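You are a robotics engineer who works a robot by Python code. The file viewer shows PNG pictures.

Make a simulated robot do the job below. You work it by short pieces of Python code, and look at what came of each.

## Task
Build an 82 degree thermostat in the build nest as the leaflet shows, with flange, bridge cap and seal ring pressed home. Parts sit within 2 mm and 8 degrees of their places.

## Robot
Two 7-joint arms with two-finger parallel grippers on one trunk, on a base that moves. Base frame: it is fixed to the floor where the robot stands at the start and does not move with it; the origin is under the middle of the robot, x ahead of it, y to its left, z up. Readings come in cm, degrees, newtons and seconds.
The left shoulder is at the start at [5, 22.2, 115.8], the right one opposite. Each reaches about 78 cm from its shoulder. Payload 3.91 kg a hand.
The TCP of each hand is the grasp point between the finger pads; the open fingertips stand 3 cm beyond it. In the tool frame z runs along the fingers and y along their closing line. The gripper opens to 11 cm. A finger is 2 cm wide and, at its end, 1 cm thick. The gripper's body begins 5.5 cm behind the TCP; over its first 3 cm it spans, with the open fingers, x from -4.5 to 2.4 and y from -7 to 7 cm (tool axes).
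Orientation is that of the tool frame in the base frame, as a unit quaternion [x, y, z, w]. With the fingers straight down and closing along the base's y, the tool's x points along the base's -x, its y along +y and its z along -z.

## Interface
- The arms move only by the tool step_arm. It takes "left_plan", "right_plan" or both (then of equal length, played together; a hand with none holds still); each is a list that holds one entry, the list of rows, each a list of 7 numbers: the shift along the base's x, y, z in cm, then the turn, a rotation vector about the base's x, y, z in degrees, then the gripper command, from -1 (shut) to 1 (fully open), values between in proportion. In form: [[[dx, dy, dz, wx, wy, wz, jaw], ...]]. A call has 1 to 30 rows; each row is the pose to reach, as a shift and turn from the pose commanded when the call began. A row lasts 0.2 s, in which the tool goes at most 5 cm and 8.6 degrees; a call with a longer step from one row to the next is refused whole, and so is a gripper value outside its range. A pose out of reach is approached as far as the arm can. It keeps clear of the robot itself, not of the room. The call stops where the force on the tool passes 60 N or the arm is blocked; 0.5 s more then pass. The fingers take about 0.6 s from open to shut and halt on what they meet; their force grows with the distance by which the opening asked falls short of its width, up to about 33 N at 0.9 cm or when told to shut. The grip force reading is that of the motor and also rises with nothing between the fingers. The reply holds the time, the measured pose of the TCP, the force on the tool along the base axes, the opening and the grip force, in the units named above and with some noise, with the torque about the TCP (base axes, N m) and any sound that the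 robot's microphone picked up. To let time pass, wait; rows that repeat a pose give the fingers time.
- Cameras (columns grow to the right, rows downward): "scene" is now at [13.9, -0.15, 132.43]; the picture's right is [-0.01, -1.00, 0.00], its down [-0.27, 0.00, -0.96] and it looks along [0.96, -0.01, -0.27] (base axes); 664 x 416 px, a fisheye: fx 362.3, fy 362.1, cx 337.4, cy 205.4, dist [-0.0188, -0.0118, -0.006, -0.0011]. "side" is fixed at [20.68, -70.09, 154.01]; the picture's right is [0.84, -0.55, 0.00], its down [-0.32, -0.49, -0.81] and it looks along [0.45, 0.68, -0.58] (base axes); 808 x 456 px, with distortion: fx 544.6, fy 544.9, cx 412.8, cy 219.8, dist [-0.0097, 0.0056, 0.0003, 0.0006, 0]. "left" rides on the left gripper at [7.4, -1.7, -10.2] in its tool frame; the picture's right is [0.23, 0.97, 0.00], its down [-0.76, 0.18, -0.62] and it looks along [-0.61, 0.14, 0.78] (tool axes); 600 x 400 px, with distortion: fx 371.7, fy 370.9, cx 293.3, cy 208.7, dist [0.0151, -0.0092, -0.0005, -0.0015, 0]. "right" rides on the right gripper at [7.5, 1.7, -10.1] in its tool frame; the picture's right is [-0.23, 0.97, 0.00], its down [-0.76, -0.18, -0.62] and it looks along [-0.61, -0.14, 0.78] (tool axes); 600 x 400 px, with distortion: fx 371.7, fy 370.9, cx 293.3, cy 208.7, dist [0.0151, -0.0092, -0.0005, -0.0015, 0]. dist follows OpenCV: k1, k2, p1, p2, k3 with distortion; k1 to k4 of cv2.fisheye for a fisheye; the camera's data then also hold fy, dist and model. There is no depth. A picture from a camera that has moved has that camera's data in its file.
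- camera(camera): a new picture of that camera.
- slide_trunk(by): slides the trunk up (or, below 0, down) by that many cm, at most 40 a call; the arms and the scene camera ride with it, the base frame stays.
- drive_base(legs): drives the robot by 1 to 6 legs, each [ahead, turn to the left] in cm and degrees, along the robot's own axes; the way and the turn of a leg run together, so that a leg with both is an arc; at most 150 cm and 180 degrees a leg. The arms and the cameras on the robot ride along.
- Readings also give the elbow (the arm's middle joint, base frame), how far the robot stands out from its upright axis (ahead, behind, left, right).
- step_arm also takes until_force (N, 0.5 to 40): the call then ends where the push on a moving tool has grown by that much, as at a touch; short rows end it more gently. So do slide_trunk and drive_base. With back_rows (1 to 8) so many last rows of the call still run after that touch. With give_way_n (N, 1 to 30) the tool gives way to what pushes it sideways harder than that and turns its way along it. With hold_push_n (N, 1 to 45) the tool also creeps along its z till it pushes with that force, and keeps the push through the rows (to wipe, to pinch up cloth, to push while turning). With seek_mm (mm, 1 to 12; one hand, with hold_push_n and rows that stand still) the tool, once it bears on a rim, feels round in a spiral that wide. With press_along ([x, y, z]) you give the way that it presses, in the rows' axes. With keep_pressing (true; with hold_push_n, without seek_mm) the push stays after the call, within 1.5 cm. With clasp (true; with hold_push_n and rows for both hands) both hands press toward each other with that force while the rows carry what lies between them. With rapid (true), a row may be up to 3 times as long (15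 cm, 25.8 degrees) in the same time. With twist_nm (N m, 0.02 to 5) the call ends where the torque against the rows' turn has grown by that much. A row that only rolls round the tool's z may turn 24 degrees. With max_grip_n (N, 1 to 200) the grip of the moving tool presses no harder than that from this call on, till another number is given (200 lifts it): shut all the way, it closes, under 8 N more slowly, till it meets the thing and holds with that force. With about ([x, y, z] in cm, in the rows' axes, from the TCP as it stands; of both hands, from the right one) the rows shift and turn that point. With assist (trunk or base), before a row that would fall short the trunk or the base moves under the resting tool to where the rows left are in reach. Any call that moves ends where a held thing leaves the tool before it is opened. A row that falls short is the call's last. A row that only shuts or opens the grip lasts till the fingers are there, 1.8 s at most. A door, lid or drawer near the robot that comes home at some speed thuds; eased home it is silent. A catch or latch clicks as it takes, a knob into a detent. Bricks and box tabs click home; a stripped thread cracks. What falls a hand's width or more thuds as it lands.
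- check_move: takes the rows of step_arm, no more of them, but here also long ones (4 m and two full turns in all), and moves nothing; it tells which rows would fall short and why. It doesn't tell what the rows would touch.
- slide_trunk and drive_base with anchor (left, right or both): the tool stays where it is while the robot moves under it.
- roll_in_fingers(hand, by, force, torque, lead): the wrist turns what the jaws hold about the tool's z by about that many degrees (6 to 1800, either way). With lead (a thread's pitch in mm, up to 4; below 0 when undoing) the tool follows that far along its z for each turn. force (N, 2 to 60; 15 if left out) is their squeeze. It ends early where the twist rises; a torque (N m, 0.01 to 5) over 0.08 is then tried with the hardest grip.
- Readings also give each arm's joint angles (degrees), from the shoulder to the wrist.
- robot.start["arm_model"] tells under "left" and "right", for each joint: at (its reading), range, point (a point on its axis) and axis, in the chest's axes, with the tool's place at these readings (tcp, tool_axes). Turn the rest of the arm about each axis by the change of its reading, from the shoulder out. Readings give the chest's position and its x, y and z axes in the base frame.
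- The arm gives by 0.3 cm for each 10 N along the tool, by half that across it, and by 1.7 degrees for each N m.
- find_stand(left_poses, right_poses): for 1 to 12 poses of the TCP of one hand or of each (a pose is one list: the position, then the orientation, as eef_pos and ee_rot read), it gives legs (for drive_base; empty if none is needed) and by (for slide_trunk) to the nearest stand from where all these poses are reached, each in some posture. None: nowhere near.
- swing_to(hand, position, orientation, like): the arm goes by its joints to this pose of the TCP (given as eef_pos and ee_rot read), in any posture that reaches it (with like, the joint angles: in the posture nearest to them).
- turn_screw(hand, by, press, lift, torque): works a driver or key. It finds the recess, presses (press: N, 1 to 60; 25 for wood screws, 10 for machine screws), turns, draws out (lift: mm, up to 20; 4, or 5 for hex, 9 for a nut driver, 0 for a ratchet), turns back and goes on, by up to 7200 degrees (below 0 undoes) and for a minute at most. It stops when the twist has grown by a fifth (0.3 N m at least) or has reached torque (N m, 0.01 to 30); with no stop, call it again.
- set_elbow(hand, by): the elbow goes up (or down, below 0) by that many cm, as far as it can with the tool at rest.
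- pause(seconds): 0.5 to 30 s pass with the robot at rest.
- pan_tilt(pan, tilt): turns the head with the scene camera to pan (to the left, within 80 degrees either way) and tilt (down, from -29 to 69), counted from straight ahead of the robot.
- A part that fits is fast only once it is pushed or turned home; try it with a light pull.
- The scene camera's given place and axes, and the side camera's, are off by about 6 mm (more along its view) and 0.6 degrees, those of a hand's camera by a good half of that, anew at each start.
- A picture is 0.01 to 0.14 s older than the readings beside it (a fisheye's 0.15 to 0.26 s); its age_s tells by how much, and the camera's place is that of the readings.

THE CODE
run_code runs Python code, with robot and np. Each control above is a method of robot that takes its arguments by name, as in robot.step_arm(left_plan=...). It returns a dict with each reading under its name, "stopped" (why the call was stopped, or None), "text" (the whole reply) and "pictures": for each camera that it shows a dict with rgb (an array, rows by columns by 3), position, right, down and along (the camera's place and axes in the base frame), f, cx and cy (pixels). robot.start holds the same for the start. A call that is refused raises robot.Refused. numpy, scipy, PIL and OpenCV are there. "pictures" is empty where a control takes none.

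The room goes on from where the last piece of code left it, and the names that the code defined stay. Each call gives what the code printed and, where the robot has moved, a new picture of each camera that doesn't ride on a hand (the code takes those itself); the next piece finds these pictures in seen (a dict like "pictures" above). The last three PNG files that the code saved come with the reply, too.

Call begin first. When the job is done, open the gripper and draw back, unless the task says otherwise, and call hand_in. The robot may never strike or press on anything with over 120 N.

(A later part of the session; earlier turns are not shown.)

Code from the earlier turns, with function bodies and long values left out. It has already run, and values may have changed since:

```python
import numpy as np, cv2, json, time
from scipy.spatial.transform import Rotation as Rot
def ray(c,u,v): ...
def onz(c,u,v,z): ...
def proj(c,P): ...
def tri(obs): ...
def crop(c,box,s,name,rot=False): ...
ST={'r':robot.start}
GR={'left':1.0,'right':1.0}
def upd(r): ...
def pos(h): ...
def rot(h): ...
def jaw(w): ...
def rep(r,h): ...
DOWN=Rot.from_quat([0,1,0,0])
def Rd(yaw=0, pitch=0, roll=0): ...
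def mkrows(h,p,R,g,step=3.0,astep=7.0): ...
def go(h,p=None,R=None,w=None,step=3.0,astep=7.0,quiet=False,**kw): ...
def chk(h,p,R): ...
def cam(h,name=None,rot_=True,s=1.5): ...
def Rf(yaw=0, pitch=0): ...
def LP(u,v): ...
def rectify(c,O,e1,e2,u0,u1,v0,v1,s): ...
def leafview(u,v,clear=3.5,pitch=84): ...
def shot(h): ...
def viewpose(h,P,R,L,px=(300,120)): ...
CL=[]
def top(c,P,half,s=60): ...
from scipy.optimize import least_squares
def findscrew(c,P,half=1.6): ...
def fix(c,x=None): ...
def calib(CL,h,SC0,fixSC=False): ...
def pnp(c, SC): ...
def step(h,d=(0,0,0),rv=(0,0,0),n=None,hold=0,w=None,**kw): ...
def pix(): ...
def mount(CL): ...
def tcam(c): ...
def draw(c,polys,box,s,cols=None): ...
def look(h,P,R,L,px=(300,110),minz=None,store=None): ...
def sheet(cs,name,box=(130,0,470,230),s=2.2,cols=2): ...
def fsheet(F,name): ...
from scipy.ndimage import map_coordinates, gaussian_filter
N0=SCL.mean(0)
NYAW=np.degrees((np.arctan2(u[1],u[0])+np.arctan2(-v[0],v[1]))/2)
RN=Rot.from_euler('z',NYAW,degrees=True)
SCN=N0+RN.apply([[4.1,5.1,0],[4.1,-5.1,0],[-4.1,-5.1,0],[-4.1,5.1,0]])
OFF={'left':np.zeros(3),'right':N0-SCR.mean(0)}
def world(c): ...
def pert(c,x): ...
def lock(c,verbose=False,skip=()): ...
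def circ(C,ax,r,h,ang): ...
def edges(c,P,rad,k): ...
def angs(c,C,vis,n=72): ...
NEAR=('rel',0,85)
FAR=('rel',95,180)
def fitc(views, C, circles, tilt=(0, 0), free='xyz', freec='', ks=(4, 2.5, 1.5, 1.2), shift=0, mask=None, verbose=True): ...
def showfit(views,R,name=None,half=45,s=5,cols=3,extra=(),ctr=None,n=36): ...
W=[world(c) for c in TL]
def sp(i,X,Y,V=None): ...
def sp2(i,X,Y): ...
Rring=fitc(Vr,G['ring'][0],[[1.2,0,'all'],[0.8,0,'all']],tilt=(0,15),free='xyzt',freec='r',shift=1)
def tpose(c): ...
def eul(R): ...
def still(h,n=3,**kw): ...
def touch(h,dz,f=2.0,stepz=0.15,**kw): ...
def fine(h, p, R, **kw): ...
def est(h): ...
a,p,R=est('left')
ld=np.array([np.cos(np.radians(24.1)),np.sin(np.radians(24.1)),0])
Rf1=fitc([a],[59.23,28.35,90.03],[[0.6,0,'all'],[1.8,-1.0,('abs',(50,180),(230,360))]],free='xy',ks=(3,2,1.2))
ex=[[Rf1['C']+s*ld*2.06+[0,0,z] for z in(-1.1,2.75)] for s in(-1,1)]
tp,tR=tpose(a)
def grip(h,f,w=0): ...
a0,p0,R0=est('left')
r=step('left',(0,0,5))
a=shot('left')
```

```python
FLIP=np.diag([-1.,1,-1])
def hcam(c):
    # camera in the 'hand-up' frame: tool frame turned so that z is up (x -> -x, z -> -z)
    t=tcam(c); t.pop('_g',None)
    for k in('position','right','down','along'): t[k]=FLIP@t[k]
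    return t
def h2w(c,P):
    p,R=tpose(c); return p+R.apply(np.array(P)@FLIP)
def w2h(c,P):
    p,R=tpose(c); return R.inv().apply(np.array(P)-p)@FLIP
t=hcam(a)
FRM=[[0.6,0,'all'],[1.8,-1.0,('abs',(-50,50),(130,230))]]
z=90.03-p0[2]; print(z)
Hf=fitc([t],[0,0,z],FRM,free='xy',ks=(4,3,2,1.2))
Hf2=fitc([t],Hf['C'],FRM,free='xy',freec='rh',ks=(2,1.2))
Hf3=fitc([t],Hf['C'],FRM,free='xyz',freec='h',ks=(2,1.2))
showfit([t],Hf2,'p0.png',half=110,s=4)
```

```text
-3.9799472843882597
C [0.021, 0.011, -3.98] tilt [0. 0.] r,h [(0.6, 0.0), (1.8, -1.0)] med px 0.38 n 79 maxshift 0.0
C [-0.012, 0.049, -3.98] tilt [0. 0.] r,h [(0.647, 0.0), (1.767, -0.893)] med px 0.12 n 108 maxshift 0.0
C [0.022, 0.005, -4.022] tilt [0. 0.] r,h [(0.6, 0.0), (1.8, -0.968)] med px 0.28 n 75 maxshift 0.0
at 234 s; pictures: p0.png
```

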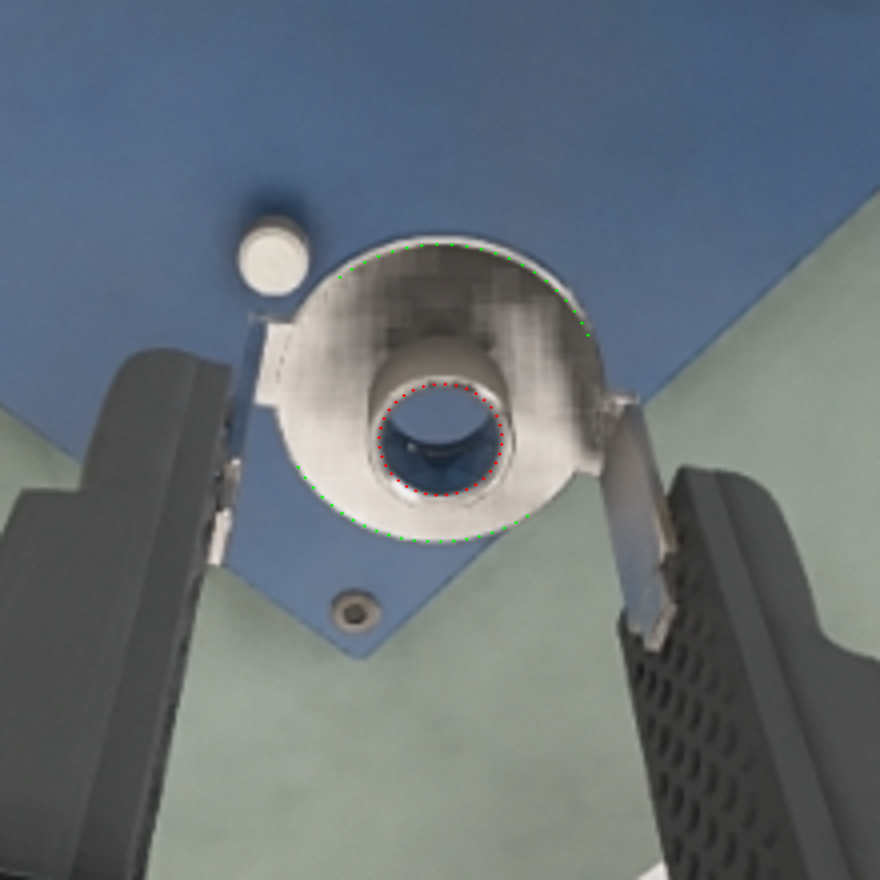

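```python
NC=np.array([60.225,-3.377])
def view(h,wait=0.5,verbose=False,skip=()):
    upd(robot.pause(seconds=wait)); return lock(shot(h),verbose,skip)
def servo(h,ph,target,R=None,tol=0.025,n=6,gain=1.0,rtol=0.35,skip=()):
    target=np.array(target,float)
    for i in range(n):
        a=view(h,skip=skip); P=h2w(a,ph); tp,tR=tpose(a)
        e=np.zeros(3); e[:len(target)]=target-P[:len(target)]
        rv=(R*tR.inv()).as_rotvec(degrees=True) if R is not None else np.zeros(3)
        print(i,'n',a['n'],'err',np.round(e,3).tolist(),'rv',rv,'tcp',tp)
        if np.hypot(e[0],e[1])<tol and abs(e[2])<0.1 and np.linalg.norm(rv)<rtol*1.5: break
        if i==n-1: break
        if np.linalg.norm(rv)<rtol: rv=np.zeros(3)
        arm=P-tp; d=e*gain-(Rot.from_rotvec(rv,degrees=True).apply(arm)-arm)
        r=step(h,d,rv,hold=1)
        if r['stopped']: print(r['stopped']); break
    return a
YL=180+NYAW
go('left',[60.2,10,102],Rd(YL),quiet=True)
go('left',[60.2,-3.4,99],Rd(YL))
phF=np.array([0.01,0.03,-5.11])
a=servo('left',phF,[*NC,91.25],Rd(YL))
crop(a,(100,0,500,260),3,'p0.png')
```

```text
left p [59.89 -3.53 99.05] rv [ -0.1   0.2 175.4] F [0.3, -0.5, -0.1] M [0.0, 0.0, 0.01] w 4.23 g 13.2 stop None
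0 n 2 err [0.221, 0.165, -2.639] rv [ 0.01 -0.06  0.35] tcp [60.02 -3.51 99.  ]
1 n 1 err [-0.062, 0.186, 0.085] rv [ 0.07 -0.05 -0.18] tcp [60.3  -3.53 96.28]
2 n 1 err [-0.004, -0.176, -0.047] rv [-0.06 -0.07 -0.17] tcp [60.25 -3.18 96.41]
3 n 1 err [0.026, 0.08, 0.034] rv [-0.11 -0.11 -0.24] tcp [60.22 -3.44 96.33]
4 n 1 err [-0.017, -0.107, -0.094] rv [ 0.01 -0.15 -0.24] tcp [60.27 -3.24 96.45]
5 n 1 err [0.054, 0.057, 0.067] rv [-0.04 -0.07 -0.24] tcp [60.19 -3.41 96.29]
at 244 s; pictures: scene, side, p0.png
```

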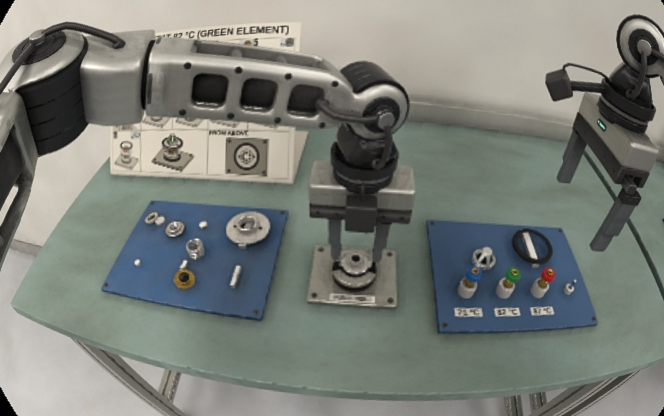

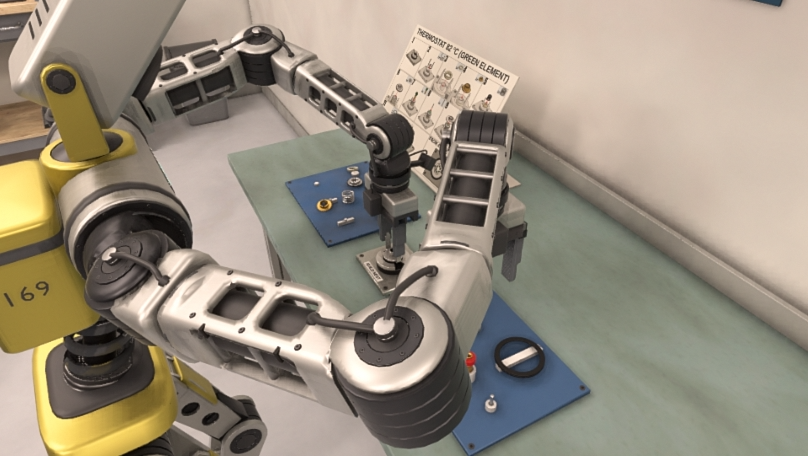

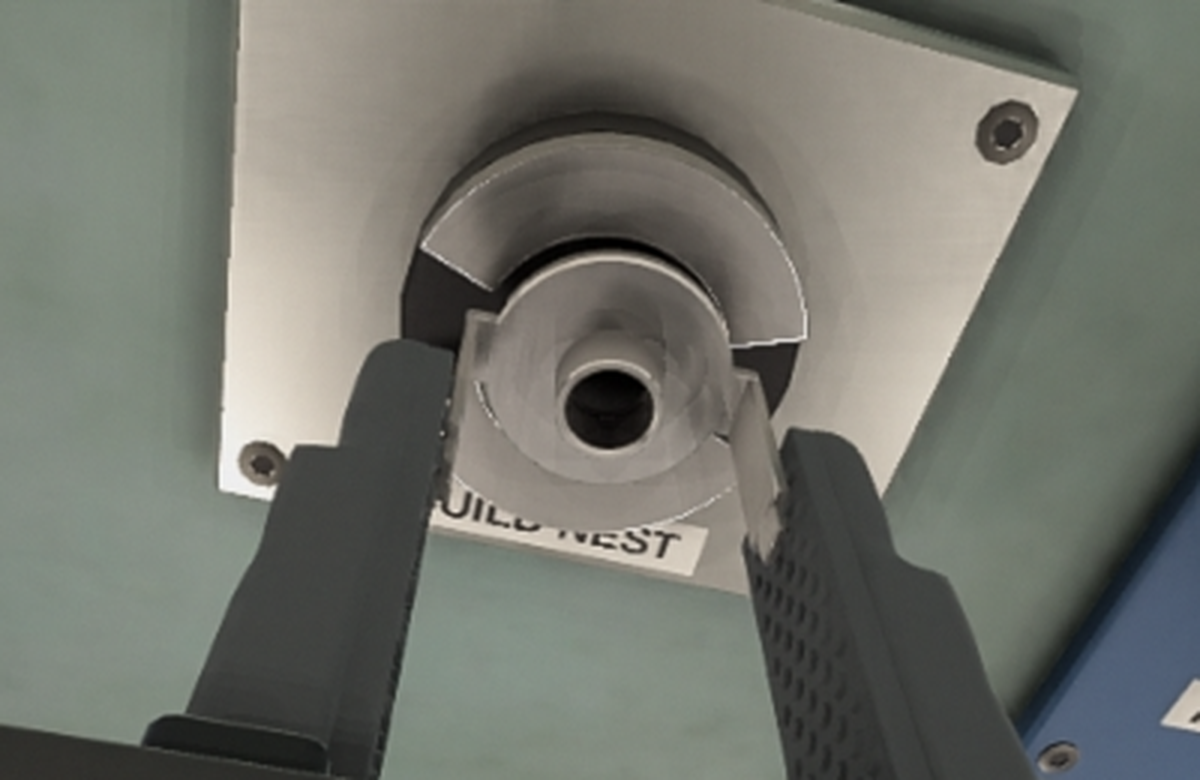

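```python
def edges2(c,P,T,k):
    # like edges(), with 3D tangents given
    p=proj(c,P); t=proj(c,P+0.01*T)-p; t/=np.linalg.norm(t,axis=1)[:,None]; n=np.stack([t[:,1],-t[:,0]],1)
    if '_g' not in c: c['_g']=np.stack([gaussian_filter(c['rgb'][...,i].astype(float),0.5) for i in range(3)])
    ss=np.arange(-k-0.5,k+0.51,0.25); S=0
    for tt in(-1,0,1):
        Q=p[:,None]+ss[None,:,None]*n[:,None]+tt*t[:,None]
        S=S+np.stack([map_coordinates(c['_g'][i],[Q[...,1],Q[...,0]],order=1,mode='nearest') for i in range(3)],-1)/3
    Gd=np.linalg.norm(S[:,4:]-S[:,:-4],axis=-1); s2=ss[2:-2]
    i=np.argmax(Gd,1); ar=np.arange(len(p)); ok=(i>0)&(i<len(s2)-1); i=np.clip(i,1,len(s2)-2)
    a,b,cc=Gd[ar,i-1],Gd[ar,i],Gd[ar,i+1]; d=np.clip(0.5*(a-cc)/np.minimum(a-2*b+cc,-1e-6),-1,1)
    e=p+(s2[i]+0.25*d)[:,None]*n
    ok&=(b>10)&(p[:,0]>4)&(p[:,0]<595)&(p[:,1]>4)&(p[:,1]<395)
    return e,n,ok
def handmask(c,w,part=None):
    t=tcam(c); m=np.zeros((400,600),np.uint8)
    def hull(P): cv2.fillConvexPoly(m,cv2.convexHull(np.round(proj(t,P)).astype(np.int32)),1)
    for s in(-1,1):
        hull([[x,s*(w/2+y),z] for x in(-1.15,1.15) for y in(-0.1,1.15) for z in(3.05,0.5)])
        hull([[x,s*(w/2+y),z] for x in(-1.25,1.25) for y in(-0.1,1.75) for z in(0.9,-4.5)])
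    hull([[x,y,-5.3] for x in(2.0,-1) for y in(-7,7)]); m[300:]=1
    if part:
        r,z0,z1=part; hull([[r*np.cos(a),r*np.sin(a),z] for a in np.arange(0,6.3,0.3) for z in(z0,z1)])
    return cv2.dilate(m,np.ones((5,5),np.uint8))
PL=np.array([5.0,6.0,89.05])
def platepts(PL):
    P=[];T=[];Nn=[]
    for s in(-1,1):
        for y in np.arange(-5.5,5.6,0.5): P.append([s*PL[0],y,0]);T.append([0,1,0]);Nn.append([s,0,0])
        for x in np.arange(-4.5,4.6,0.5): P.append([x,s*PL[1],0]);T.append([1,0,0]);Nn.append([0,s,0])
    return RN.apply(P)+[N0[0],N0[1],PL[2]],RN.apply(T),RN.apply(Nn)
def unocc(c,P,cyls):
    ok=np.ones(len(P),bool)
    for r,z0,z1 in cyls:
        for z in np.linspace(z0,z1,6):
            s=(z-P[:,2])/(c['position'][2]-P[:,2]); Q=P+s[:,None]*(c['position']-P)
            ok&=~((s>0.002)&(np.hypot(*(Q[:,:2]-NC).T)<r))
    return ok
def vismask(c,P,m):
    p=np.round(proj(c,P)).astype(int); ins=(p[:,0]>=0)&(p[:,0]<600)&(p[:,1]>=0)&(p[:,1]<400)
    ok=ins.copy(); ok[ins]=m[p[ins,1],p[ins,0]]==0; return ok
# measure the plate edges in the locked views
LV=[lock(c) for c in CL]; LV=[c for c in LV if c['n']==4]
for k in(4,2):
    D=[]
    for c in LV:
        P,T,Nn=platepts(PL); e,n,ok=edges2(c,P,T,k); ok&=vismask(c,P,handmask(c,11))&unocc(c,P,[(3.2,89.1,90.9)]); D.append((c,e,n,ok))
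    f=lambda x:np.concatenate([((proj(c,platepts(x)[0])-e)*n).sum(1)[ok] for c,e,n,ok in D])
    o=least_squares(f,PL,loss='cauchy',f_scale=0.4); PL=o.x; print(np.round(PL,3).tolist(),np.median(np.abs(o.fun)),np.percentile(np.abs(o.fun),90),len(o.fun))
OCC=[(3.15,89.1,90.9)]; HELD={'left':None,'right':None}
def lock(c,verbose=False,skip=()):
    w=world(c); h=c['h']; m=handmask(c,c.get('w',ST['r'][h+'_gripper_width']),c.get('held',HELD[h])); ob=[]
    for j in range(4):
        if j in skip: continue
        ring=SCN[j]+np.array([[0.45,0,0],[-.45,0,0],[0,.45,0],[0,-.45,0]])
        if not(vismask(w,ring,m).all() and unocc(w,ring,OCC).all()): continue
        uv,q=findscrew(w,SCN[j],1.2)
        if uv is not None and q>0.85: ob.append((j,uv))
    P,T,_=platepts(PL); vis=unocc(w,P,OCC)
    an=np.r_[np.arange(-62,63,5),np.arange(118,243,5)]+NYAW
    Pc,rad=circ([60.218,-3.374,90.86],[0,0,1],3.07,0,an)
    vis=np.r_[vis,unocc(w,Pc,OCC[1:])]; P=np.r_[P,Pc]; T=np.r_[T,np.cross([0,0,1],rad)]
    x=np.zeros(6)
    def solve(x,E):
        for it in range(3 if E else 1):
            if E:
                Pe,e,n=E; r0=((proj(pert(w,x),Pe)-e)*n).sum(1); wt=1/np.sqrt(1+(r0/0.4)**2)
            def f(x):
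                q=pert(w,x); o=[(proj(q,SCN[j])[0]-uv)/0.15 for j,uv in ob]+[x[:3]/0.1,x[3:]/0.15]
                if E: o.append(((proj(q,Pe)-e)*n).sum(1)*wt/0.6)
                return np.concatenate(o)
            x=least_squares(f,x,method='lm').x
        return x
    if ob: x=solve(x,None)
    for k in((2.5,1.5) if ob else (5,2.5,1.5)):
        q=pert(w,x); e,n,ok=edges2(q,P,T,k); w['_g']=q['_g']; ok&=vis&vismask(q,P,m)
        if ok.sum()>5: x=solve(x,(P[ok],e[ok],n[ok]))
    d=pert(w,x); d['n']=(len(ob),int(ok.sum())); d['dx']=x
    if verbose: print('lock',d['n'],np.round(x,2),'med',np.round(np.median(np.abs(((proj(d,P)-e)*n).sum(1)[ok])),2) if ok.sum() else None)
    return d
HELD['left']=(2.0,1.0,5.2)
a=view('left',verbose=True); print(h2w(a,phF)-[*NC,0])
for d,n in[((0,-0.1,0),1),((0,0.1,0),1),((0,-0.1,0),4),((0,0.1,0),4),((0,0.04,0),2),((0,-0.04,0),2),((0,-0.04,0),2),((0.1,0,0),4),((-0.1,0,0),4),((0,0,0.5),3),((0,0,-0.5),3)]:
    step('left',d,n=n,hold=1); a=view('left'); print(d,n,np.round(h2w(a,phF)-[*NC,0],3).tolist(),a['n'],eul(tpose(a)[1]),ST['r']['left_joint angles'])
```

```text
[4.98, 5.936, 88.889] 0.4545570391534176 2.135926884709832 1075
[4.985, 5.941, 88.882] 0.24900814382266462 1.226226681550473 986
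lock (1, 51) [ 0.01 -0.07  0.   -0.13  0.02 -0.09] med 0.24
[-0.05 -0.06 91.16]
(0, -0.1, 0) 1 [-0.053, -0.159, 91.14] (1, 50) [  0.08  -0.1  175.35] [101.4, 4.5, -109.1, 82.1, -75.6, 74.1, 69.2]
(0, 0.1, 0) 1 [-0.052, -0.061, 91.221] (1, 51) [ -0.03  -0.07 175.34] [101.6, 4.7, -109.0, 82.3, -75.6, 74.1, 69.2]
(0, -0.1, 0) 4 [-0.054, -0.167, 91.217] (1, 48) [  0.03  -0.19 175.35] [101.5, 4.5, -109.0, 82.1, -75.6, 74.1, 69.2]
(0, 0.1, 0) 4 [-0.055, -0.065, 91.201] (1, 51) [ -0.02  -0.03 175.39] [101.5, 4.7, -109.1, 82.3, -75.6, 74.1, 69.2]
(0, 0.04, 0) 2 [-0.125, 0.033, 91.268] (1, 52) [ -0.03  -0.02 175.35] [101.7, 4.9, -109.0, 82.7, -75.6, 74.1, 69.3]
(0, -0.04, 0) 2 [-0.136, -0.086, 91.233] (1, 49) [ -0.    -0.04 175.32] [101.6, 4.7, -109.0, 82.5, -75.6, 74.1, 69.3]
(0, -0.04, 0) 2 [-0.122, -0.067, 91.245] (1, 51) [  0.02  -0.03 175.32] [101.6, 4.7, -109.0, 82.5, -75.6, 74.1, 69.3]
(0.1, 0, 0) 4 [-0.025, -0.075, 91.241] (1, 50) [ -0.02  -0.13 175.36] [101.5, 4.7, -109.0, 82.2, -75.6, 74.2, 69.1]
(-0.1, 0, 0) 4 [-0.024, -0.073, 91.243] (1, 51) [ -0.03  -0.12 175.39] [101.5, 4.7, -109.0, 82.2, -75.6, 74.2, 69.1]
(0, 0, 0.5) 3 [-0.065, -0.057, 91.768] (1, 49) [ -0.01   0.   175.4 ] [102.0, 4.8, -108.6, 82.4, -75.2, 74.7, 69.1]
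(0, 0, -0.5) 3 [-0.048, -0.054, 91.229] (1, 51) [ -0.1   -0.01 175.35] [101.5, 4.7, -109.0, 82.3, -75.6, 74.2, 69.2]
at 259 s; pictures: scene, side
```

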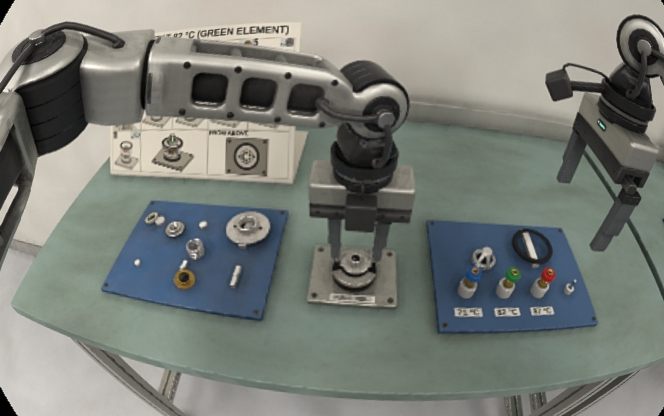

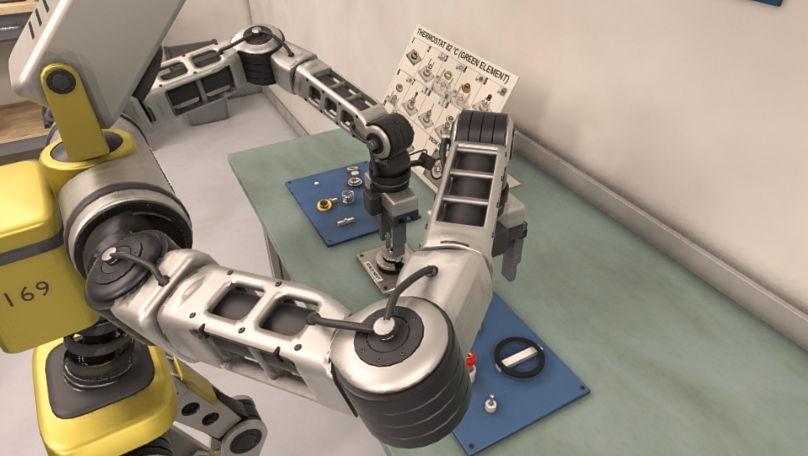

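```python
def servo(h,ph,target,R=None,tol=0.035,n=7,gain=0.8,rtol=0.4,ztol=0.12):
    target=np.array(target,float)
    for i in range(n):
        a=view(h); P=h2w(a,ph); tp,tR=tpose(a)
        e=np.zeros(3); e[:len(target)]=target-P[:len(target)]
        rv=(R*tR.inv()).as_rotvec(degrees=True) if R is not None else np.zeros(3)
        print(' ',i,a['n'],'err',np.round(e,3).tolist(),'rv',rv,'tcp',tp)
        if np.hypot(e[0],e[1])<tol and abs(e[2])<ztol and np.linalg.norm(rv)<rtol*1.5: break
        if i==n-1: break
        if np.linalg.norm(rv)<rtol: rv=np.zeros(3)
        g=1.0 if np.hypot(e[0],e[1])>0.25 else gain
        arm=P-tp; d=e*[g,g,1 if abs(e[2])>ztol else 0]-(Rot.from_rotvec(rv,degrees=True).apply(arm)-arm)
        r=step(h,d,rv,hold=1)
        if r['stopped']: print(r['stopped']); break
    return a
a=servo('left',phF,[*NC,91.1],Rd(YL))
r=touch('left',1.3,f=2.5,stepz=0.1)
a=view('left'); print(h2w(a,phF)-[*NC,0]); rep(ST['r'],'left')
crop(a,(180,30,420,210),4,'p0.png')
```

```text
0 (1, 53) err [0.042, 0.052, -0.136] rv [-0.09  0.01 -0.15] tcp [60.19 -3.41 96.35]
  1 (1, 52) err [0.043, 0.058, 0.02] rv [-0.07 -0.07 -0.17] tcp [60.2  -3.41 96.19]
  2 (1, 53) err [-0.066, -0.056, 0.046] rv [ 0.04 -0.03 -0.09] tcp [60.31 -3.29 96.16]
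  3 (1, 56) err [0.03, -0.056, 0.048] rv [ 0.02 -0.04 -0.13] tcp [60.21 -3.29 96.16]
  4 (1, 52) err [0.04, 0.056, 0.066] rv [-0.04  0.02 -0.14] tcp [60.2  -3.41 96.14]
  5 (1, 51) err [0.029, 0.047, 0.069] rv [-0.01  0.01 -0.1 ] tcp [60.21 -3.4  96.14]
  6 (1, 54) err [0.025, -0.053, 0.075] rv [-0.12  0.02 -0.12] tcp [60.21 -3.3  96.13]
left p [60.24 -3.34 95.88] rv [  0.   -0.1 175.4] F [-0.1, -0.4, 0.3] M [0.0, 0.01, 0.0] w 4.24 g 13.1 stop stopped in row 7 (left hand): the force on the tool changed by as much as was asked; the commanded pose now lies on the row's line, as far along as the tool got
[ 0.05  0.01 90.72]
left p [60.25 -3.35 95.9 ] rv [  0.   -0.1 175.4] F [0.5, -0.5, 0.3] M [-0.01, 0.03, -0.03] w 4.24 g 12.8 stop None
at 268 s; pictures: scene, side, p0.png
```

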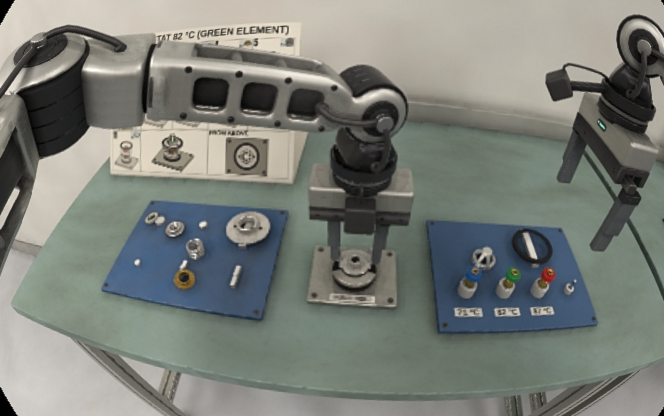

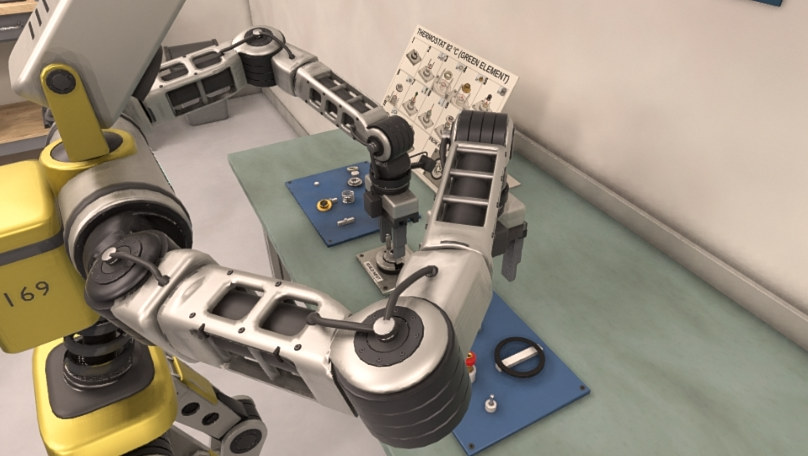

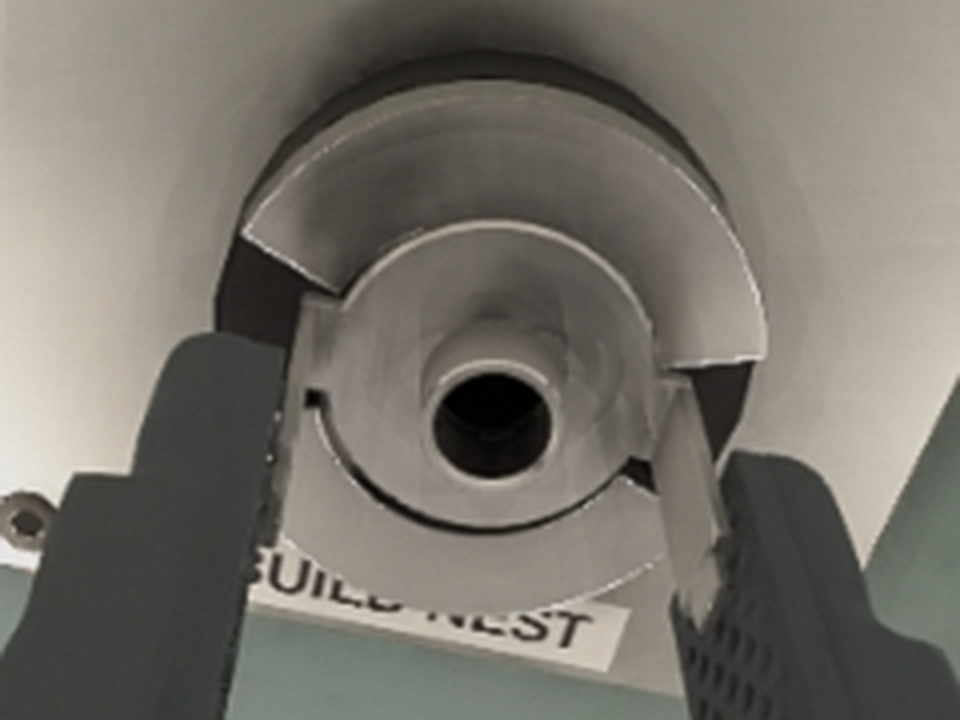

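```python
step('left',(-0.09,0,0.1),n=2,hold=1)
a=view('left'); print(h2w(a,phF)-[*NC,0])
r=touch('left',1.2,f=2.5,stepz=0.08)
a=view('left'); print(h2w(a,phF)-[*NC,0]); rep(ST['r'],'left')
crop(a,(180,30,420,210),4,'p0.png')
```

```text
[-0.05  0.   90.8 ]
left p [60.16 -3.37 95.25] rv [ -0.1  -0.  175.4] F [1.3, -0.2, 0.3] M [-0.01, 0.01, 0.03] w 4.24 g 12.6 stop stopped in row 10 (left hand): the force on the tool changed by as much as was asked; the commanded pose now lies on the row's line, as far along as the tool got
[-0.08 -0.01 90.16]
left p [60.16 -3.37 95.25] rv [ -0.1  -0.  175.4] F [-0.3, -0.2, -0.1] M [0.02, 0.01, -0.04] w 4.24 g 12.6 stop None
at 273 s; pictures: scene, side, p0.png
```

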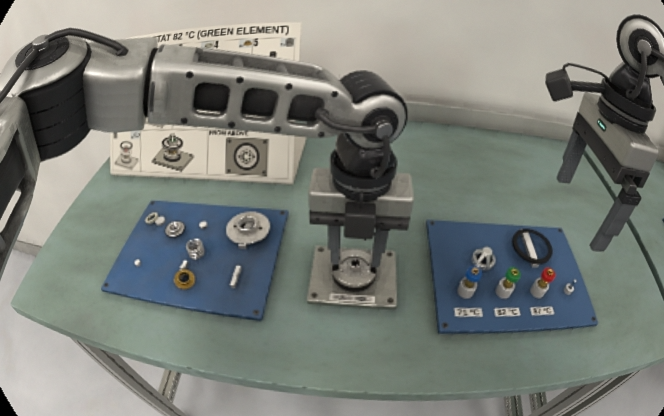

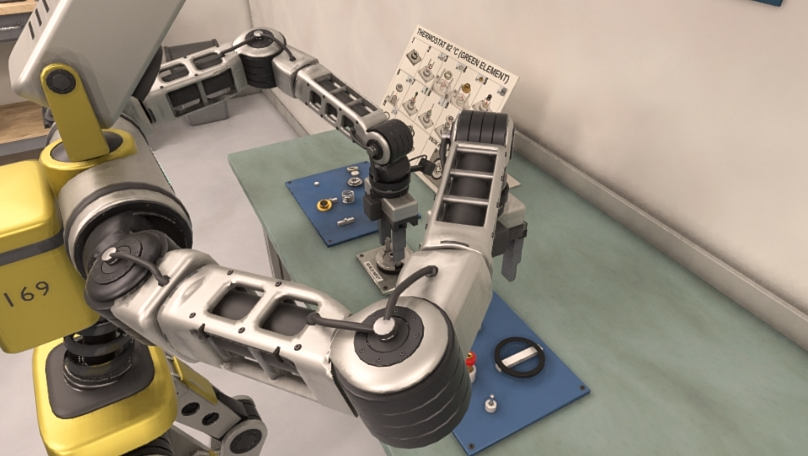

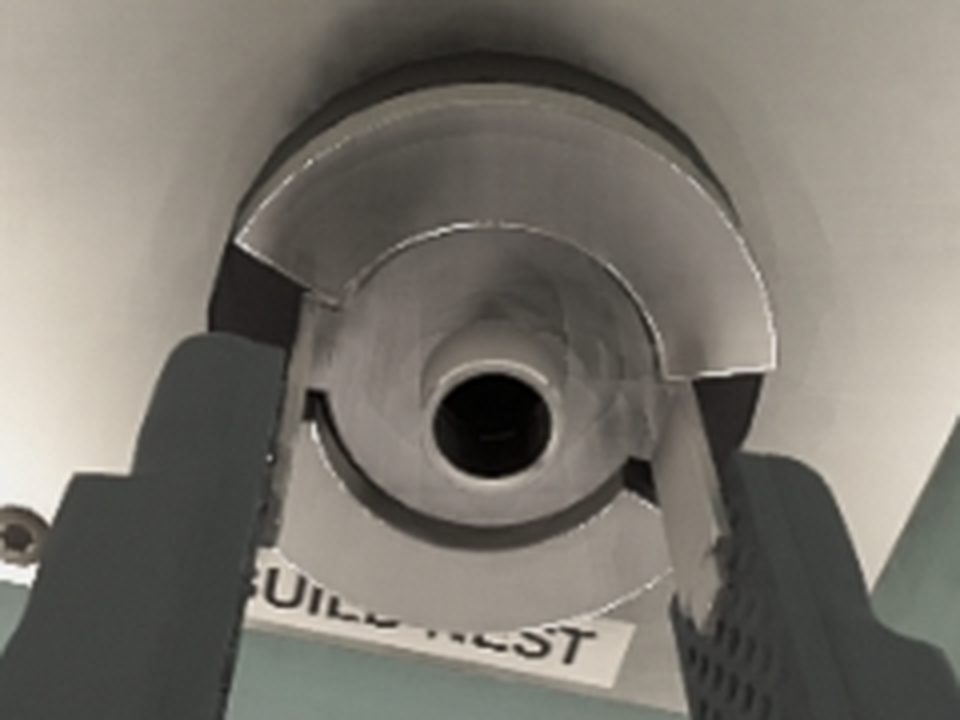

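```python
def release(h,w0,w1,n=4):
    rows=[[0,0,0,0,0,0,jaw(w)] for w in np.linspace(w0,w1,n+1)[1:]]
    GR[h]=jaw(w1); r=upd(robot.step_arm(**{h+'_plan':[rows]})); rep(r,h); return r
release('left',4.2,6.5,3); HELD['left']=None
step('left',(0,0,3),n=3)
OCC[:]=[(3.15,89.1,90.9),(2.3,90.9,94.2)]
V=[]
go('left',[61.5,-3.4,99],Rd(YL),w=9,quiet=True); V.append(view('left',verbose=True))
go('left',[60.2,-4.5,99],Rd(YL-90),quiet=True); V.append(view('left',verbose=True))
R1=fitc(V,[*NC,91.28],[[0.64,0,'all']],free='xyz',freec='r',ks=(3,2,1.2))
R1['circles']+=[[0.76,0,'all'],[1.78,-0.9,FAR]]
ex=[[R1['C']+RN.apply([0,s*2.06,z]) for z in(-1.1,2.75)] for s in(-1,1)]
showfit(V,R1,'p0.png',half=75,s=5,extra=ex)
```

```text
left p [60.16 -3.37 95.25] rv [ -0.1  -0.  175.4] F [0.7, 1.4, 0.5] M [0.01, 0.02, -0.01] w 6.48 g 0.1 stop None
lock (2, 72) [-0.03  0.04 -0.    0.01 -0.07  0.06] med 0.2
lock (3, 83) [-0.07  0.03 -0.03  0.05  0.23 -0.01] med 0.52
C [60.261, -3.426, 91.535] tilt [0. 0.] r,h [(0.612, 0.0)] med px 0.19 n 144 maxshift 0.0
at 280 s; pictures: scene, side, p0.png
```

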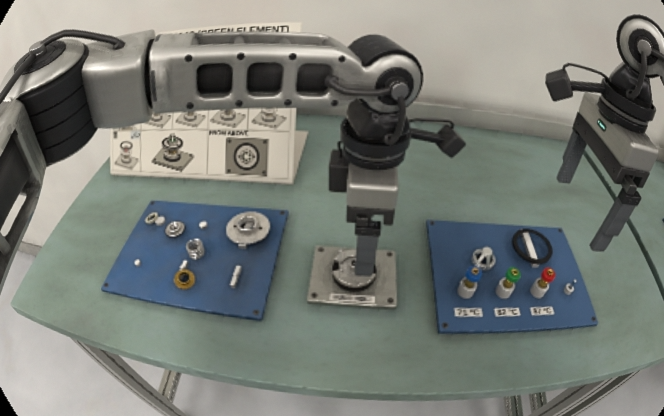

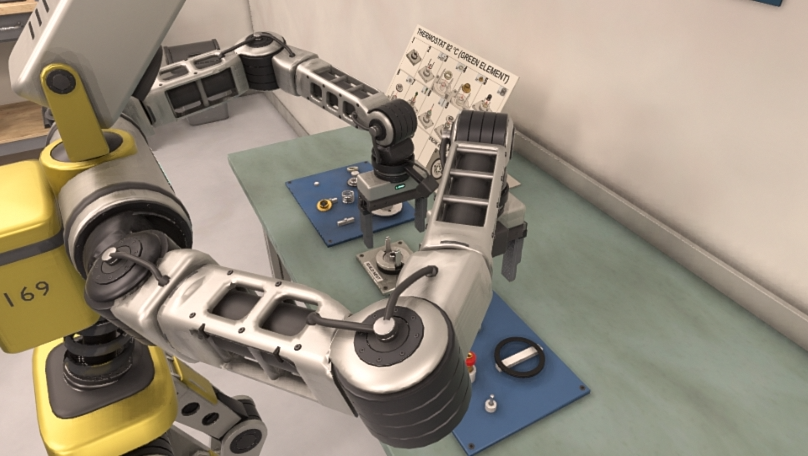

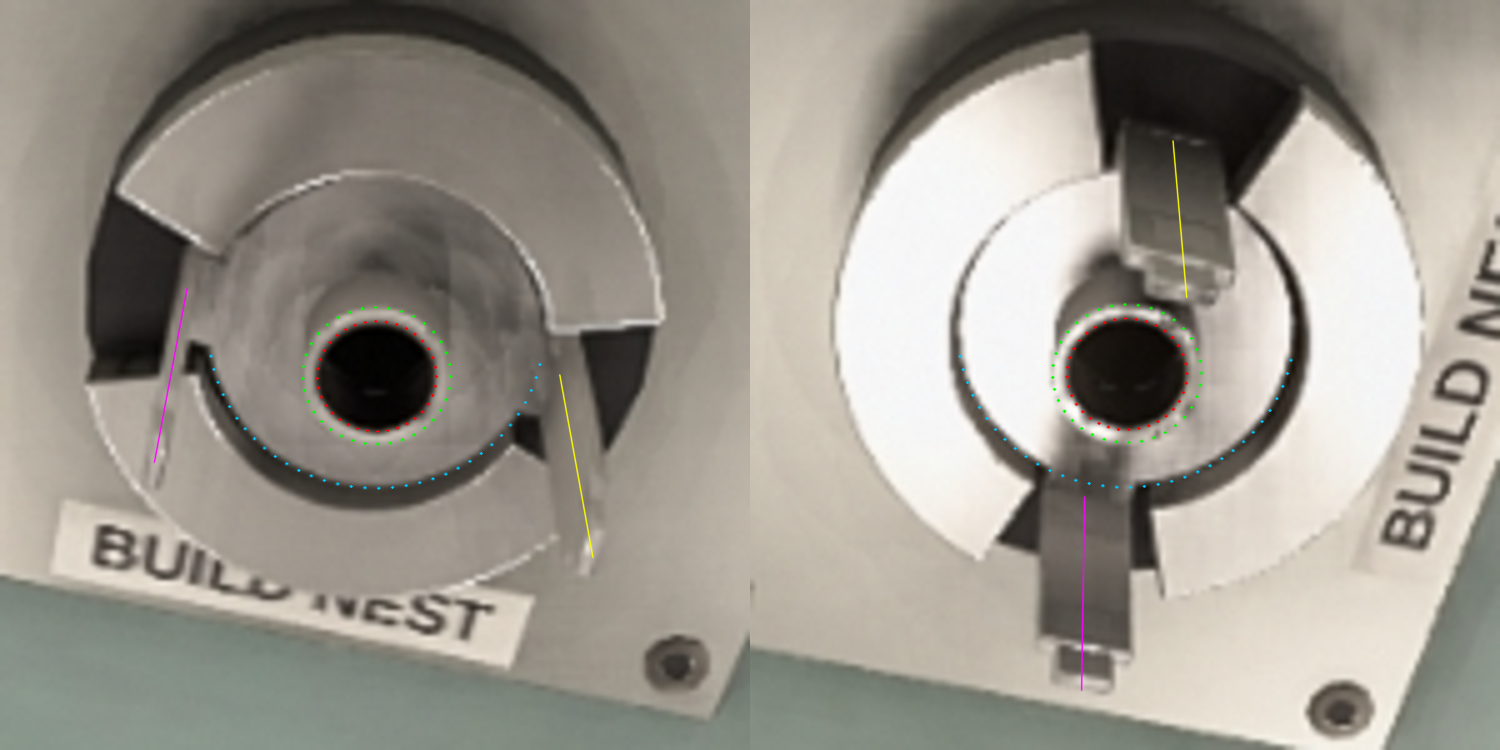

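```python
def fitc(views,C,circles,tilt=(0,0),free='xyz',freec='',ks=(4,2.5,1.5,1.2),shift=0,mask=None,verbose=True):
    nC=len(circles);nV=len(views)
    x0=np.r_[C,tilt,[c[0] for c in circles],[c[1] for c in circles],np.zeros(2*nV)].astype(float)
    fr=[i for i,k in enumerate('xyz') if k in free]+([3,4] if 't' in free else [])
    if 'r' in freec: fr+=list(range(5,5+nC))
    if 'h' in freec: fr+=list(range(6+nC,5+2*nC))
    if shift: fr+=list(range(5+2*nC,len(x0)))
    axf=lambda x:[np.tan(np.radians(x[3])),np.tan(np.radians(x[4])),1]
    for k in ks:
        D=[]
        for vi,c in enumerate(views):
            sh=x0[5+2*nC+2*vi:][:2]; cc=dict(c); cc['cx']=c['cx']+sh[0]; cc['cy']=c['cy']+sh[1]
            for ci,ce in enumerate(circles):
                if len(ce)>3 and vi not in ce[3]: continue
                a=angs(c,x0[:3],ce[2])
                if len(a)<2: continue
                P,rad=circ(x0[:3],axf(x0),x0[5+ci],x0[5+nC+ci],a)
                e,n,ok,b=edges(cc,P,rad,k); c['_g']=cc['_g']
                if mask is not None: ok&=mask(c,P)
                if ok.sum(): D.append((vi,ci,a[ok],e[ok],n[ok]))
        def f0(x):
            return np.concatenate([((proj(views[vi],circ(x[:3],axf(x),x[5+ci],x[5+nC+ci],a)[0])+x[5+2*nC+2*vi:][:2]-e)*n).sum(1) for vi,ci,a,e,n in D])
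        for it in range(3):
            wt=1/np.sqrt(1+(f0(x0)/((k if it==0 else 0.3+0.1*k)))**2)
            def f(z):
                x=x0.copy(); x[fr]=z
                return np.r_[f0(x)*wt/1.5,x[5+2*nC:]/(shift or 1)]
            o=least_squares(f,x0[fr],method='lm'); x0[fr]=o.x
    e=f0(x0)
    R=dict(C=x0[:3].copy(),tilt=x0[3:5].copy(),ax=np.array(axf(x0))/np.linalg.norm(axf(x0)),circles=[[x0[5+i],x0[5+nC+i],circles[i][2]] for i in range(nC)],sh=x0[5+2*nC:].reshape(-1,2),med=np.median(np.abs(e)),n=len(e))
    if verbose: print('C',np.round(R['C'],3).tolist(),'tilt',np.round(R['tilt'],1),'r,h',[(round(float(a),3),round(float(b),3)) for a,b,_ in R['circles']],'med px',round(R['med'],2),'n',R['n'],'maxshift',np.abs(R['sh']).max().round(1))
    return R
def Rax(ax,yaw):
    ax=np.array(ax,float)/np.linalg.norm(ax); v=np.cross([0,0,1],ax); s=np.linalg.norm(v)
    return (Rot.from_rotvec(v/s*np.arcsin(s)) if s>1e-9 else Rot.identity())*Rd(yaw)
go('left',[62,8,102],Rd(80),quiet=True)
Rg=Rax(Rring['ax'],72.5); Cr=Rring['C']
go('left',Cr+Rring['ax']*10,Rg,w=5)
go('left',Cr+Rring['ax']*5.5,Rg)
a,p,R=est('left'); print(p,eul(R))
Vr=[W[i] for i in(1,6,9,10)]+[a]
Rring=fitc(Vr,Cr,[[1.29,0,('rel',60,180)],[1.29,-0.4,('rel',0,70),(1,2,3)],[0.87,0,FAR]],tilt=Rring['tilt'],free='xyzt',freec='rh',shift=1,ks=(2.5,1.5,1.2))
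showfit(Vr,Rring,'p0.png',half=42,s=5,cols=3); print(Rring['sh'])
```

```text
left p [71.08 33.5  99.28] rv [ 0.1 15.4 72.2] F [-0.8, -0.1, 0.5] M [-0.02, -0.01, -0.01] w 5.0 g 0.0 stop None
left p [70.82 32.63 95.14] rv [-0.1 14.5 72.8] F [1.0, 0.2, 0.5] M [0.02, 0.0, 0.0] w 5.0 g 0.1 stop None
[70.84 32.58 95.13] [-0.23 14.52 72.82]
C [70.407, 31.266, 89.675] tilt [ 4.3 13.5] r,h [(1.288, 0.0), (1.275, -0.423), (0.827, -0.079)] med px 0.12 n 484 maxshift 0.6
[[ 0.58  0.48]
 [-0.47  0.48]
 [ 0.37 -0.57]
 [ 0.4   0.17]
 [-0.48  0.35]]
at 285 s; pictures: scene, side, p0.png
```

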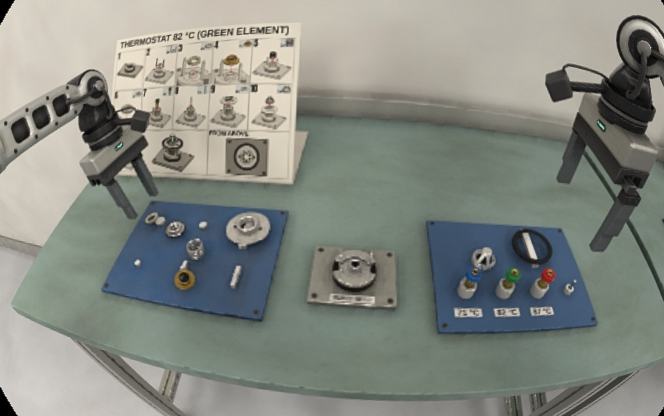

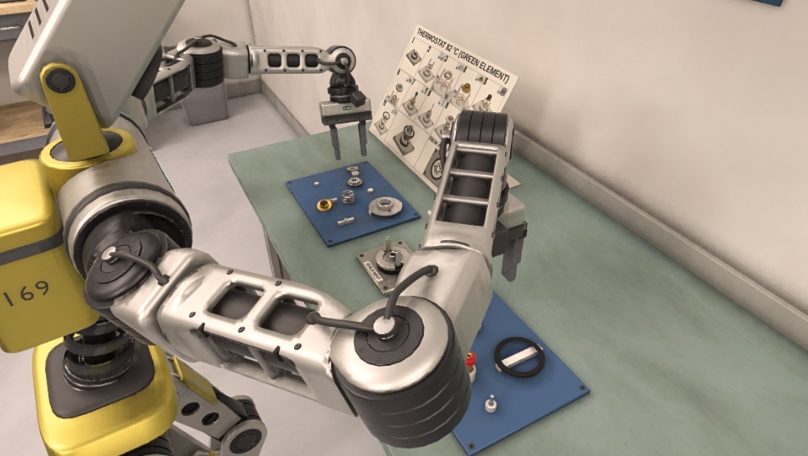

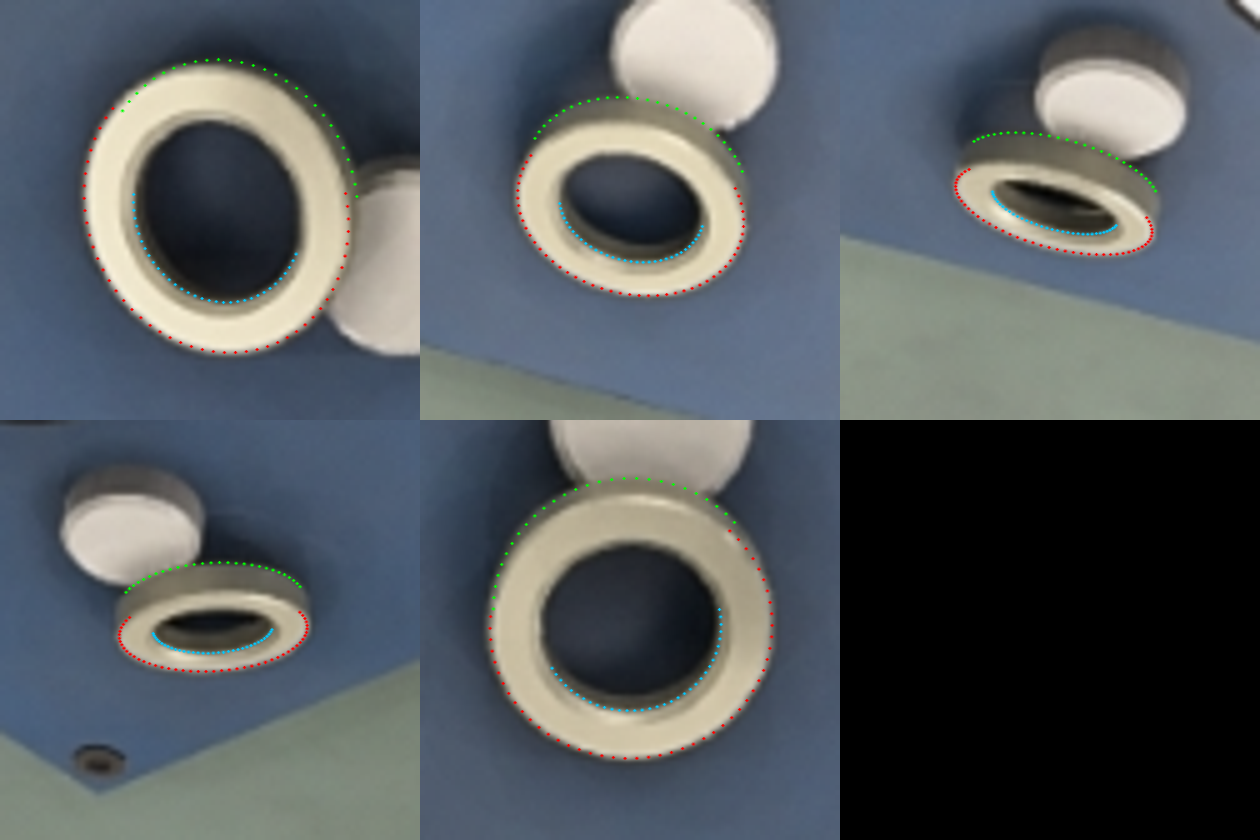

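```python
RING=[[1.288,0,('rel',60,180)],[1.275,-0.42,('rel',0,60)],[0.827,-0.079,FAR]]
def hdir(h,v): return rot(h).apply(np.array(v,float)@FLIP)
t=hcam(a); H=fitc([t],w2h(a,Rring['C']),RING,free='xy',ks=(3,2,1.2))
d=H['C']-[0,0,-3.4]; print(d)
step('left',hdir('left',d),n=4,w=4.2)
a,p,R=est('left'); t=hcam(a); z=(w2h(a,Rring['C'])[2]+(R.inv().apply(Rring['C']-p)@FLIP)[2])/2
H=fitc([t],[0,0,z],RING,free='xy',ks=(4,2,1.2)); H2=fitc([t],H['C'],RING,free='xyz',ks=(2,1.2))
d=H['C']-[0,0,-2.49]; print(d)
r=step('left',hdir('left',d),n=7,until_force=2.5); rep(r,'left')
a,p,R=est('left'); t=hcam(a); H=fitc([t],[0,0,-2.5],RING,free='xyz',ks=(4,2,1.2))
showfit([t],H,'p0.png',half=90,s=5)
```

```text
C [0.092, 0.019, -5.605] tilt [0. 0.] r,h [(1.288, 0.0), (1.275, -0.42), (0.827, -0.079)] med px 0.19 n 102 maxshift 0.0
[ 0.09  0.02 -2.21]
C [-0.121, 0.099, -3.464] tilt [0. 0.] r,h [(1.288, 0.0), (1.275, -0.42), (0.827, -0.079)] med px 0.24 n 104 maxshift 0.0
C [-0.175, 0.08, -3.361] tilt [0. 0.] r,h [(1.288, 0.0), (1.275, -0.42), (0.827, -0.079)] med px 0.16 n 104 maxshift 0.0
[-0.12  0.1  -0.97]
left p [70.61 31.84 92.08] rv [-0.1 14.5 72.8] F [0.9, 0.2, -0.3] M [0.01, 0.0, -0.01] w 4.19 g 0.0 stop None
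C [-0.002, 0.048, -2.428] tilt [0. 0.] r,h [(1.288, 0.0), (1.275, -0.42), (0.827, -0.079)] med px 0.19 n 104 maxshift 0.0
at 289 s; pictures: scene, side, p0.png
```

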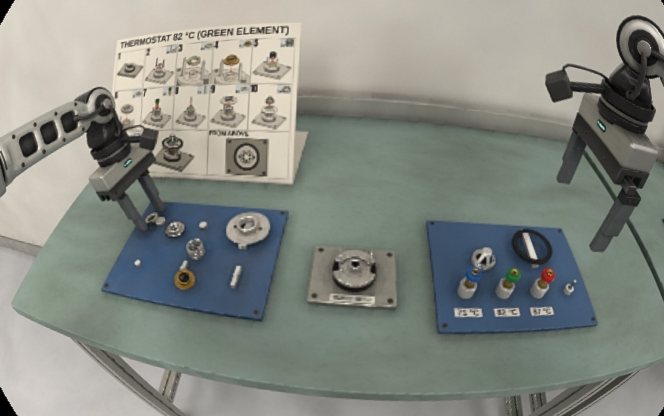

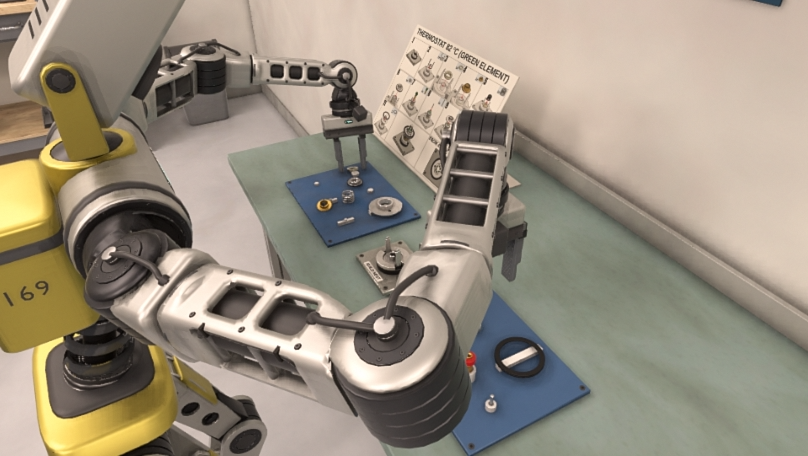

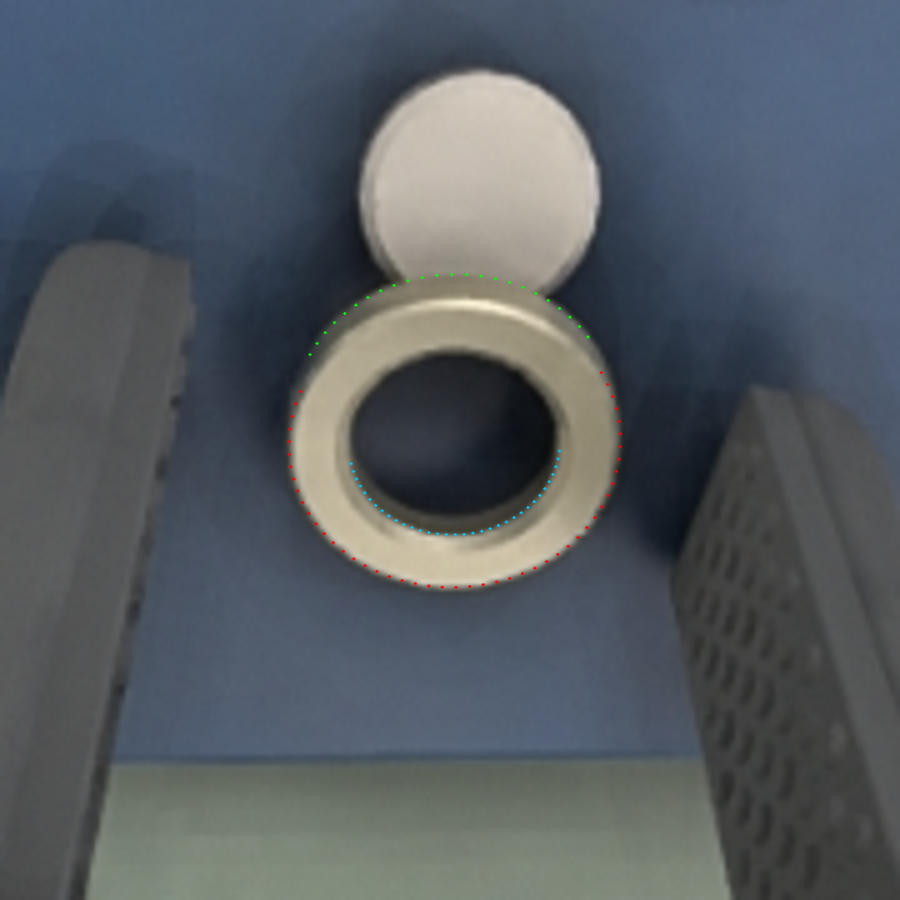

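```python
grip('left',8)
step('left',hdir('left',[0,0,1.5]),n=4); r=step('left',(0,0,5)); rep(r,'left')
go('left',[66,20,100],Rd(YL-90))
upd(robot.pause(seconds=0.5)); a=shot('left'); t=hcam(a)
RINGH=[[1.288,0,('abs',(-55,55))],[1.275,-0.42,('abs',(125,235))],[0.827,-0.079,FAR],[0.82,-0.03,NEAR]]
H=fitc([t],[0,0,-2.45],RINGH[:3],free='xy',ks=(4,2,1.2))
H1=fitc([t],H['C'],RINGH[:3],free='xyz',ks=(2,1.2))
H2=fitc([t],H['C'],RINGH[:3],free='xyzt',ks=(2,1.2))
showfit([t],H1,'p0.png',half=90,s=5)
```

```text
left p [70.67 31.77 92.07] rv [-0.3 14.5 72.7] F [0.1, -0.5, -1.0] M [0.04, -0.02, 0.01] w 2.48 g 9.7 stop None
left p [70.88 32.31 98.48] rv [-0.3 14.5 72.8] F [-0.8, 0.7, -0.4] M [-0.01, 0.01, 0.02] w 2.48 g 9.1 stop None
left p [ 65.99  20.12 100.08] rv [-0.1  0.2 85. ] F [0.4, 0.7, 0.9] M [-0.01, -0.01, -0.01] w 2.48 g 9.5 stop None
C [0.112, 0.014, -2.45] tilt [0. 0.] r,h [(1.288, 0.0), (1.275, -0.42), (0.827, -0.079)] med px 0.21 n 71 maxshift 0.0
C [0.064, 0.001, -2.365] tilt [0. 0.] r,h [(1.288, 0.0), (1.275, -0.42), (0.827, -0.079)] med px 0.13 n 70 maxshift 0.0
C [0.044, -0.007, -2.321] tilt [ 0.8 -0.2] r,h [(1.288, 0.0), (1.275, -0.42), (0.827, -0.079)] med px 0.11 n 70 maxshift 0.0
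at 295 s; pictures: scene, side, p0.png
```

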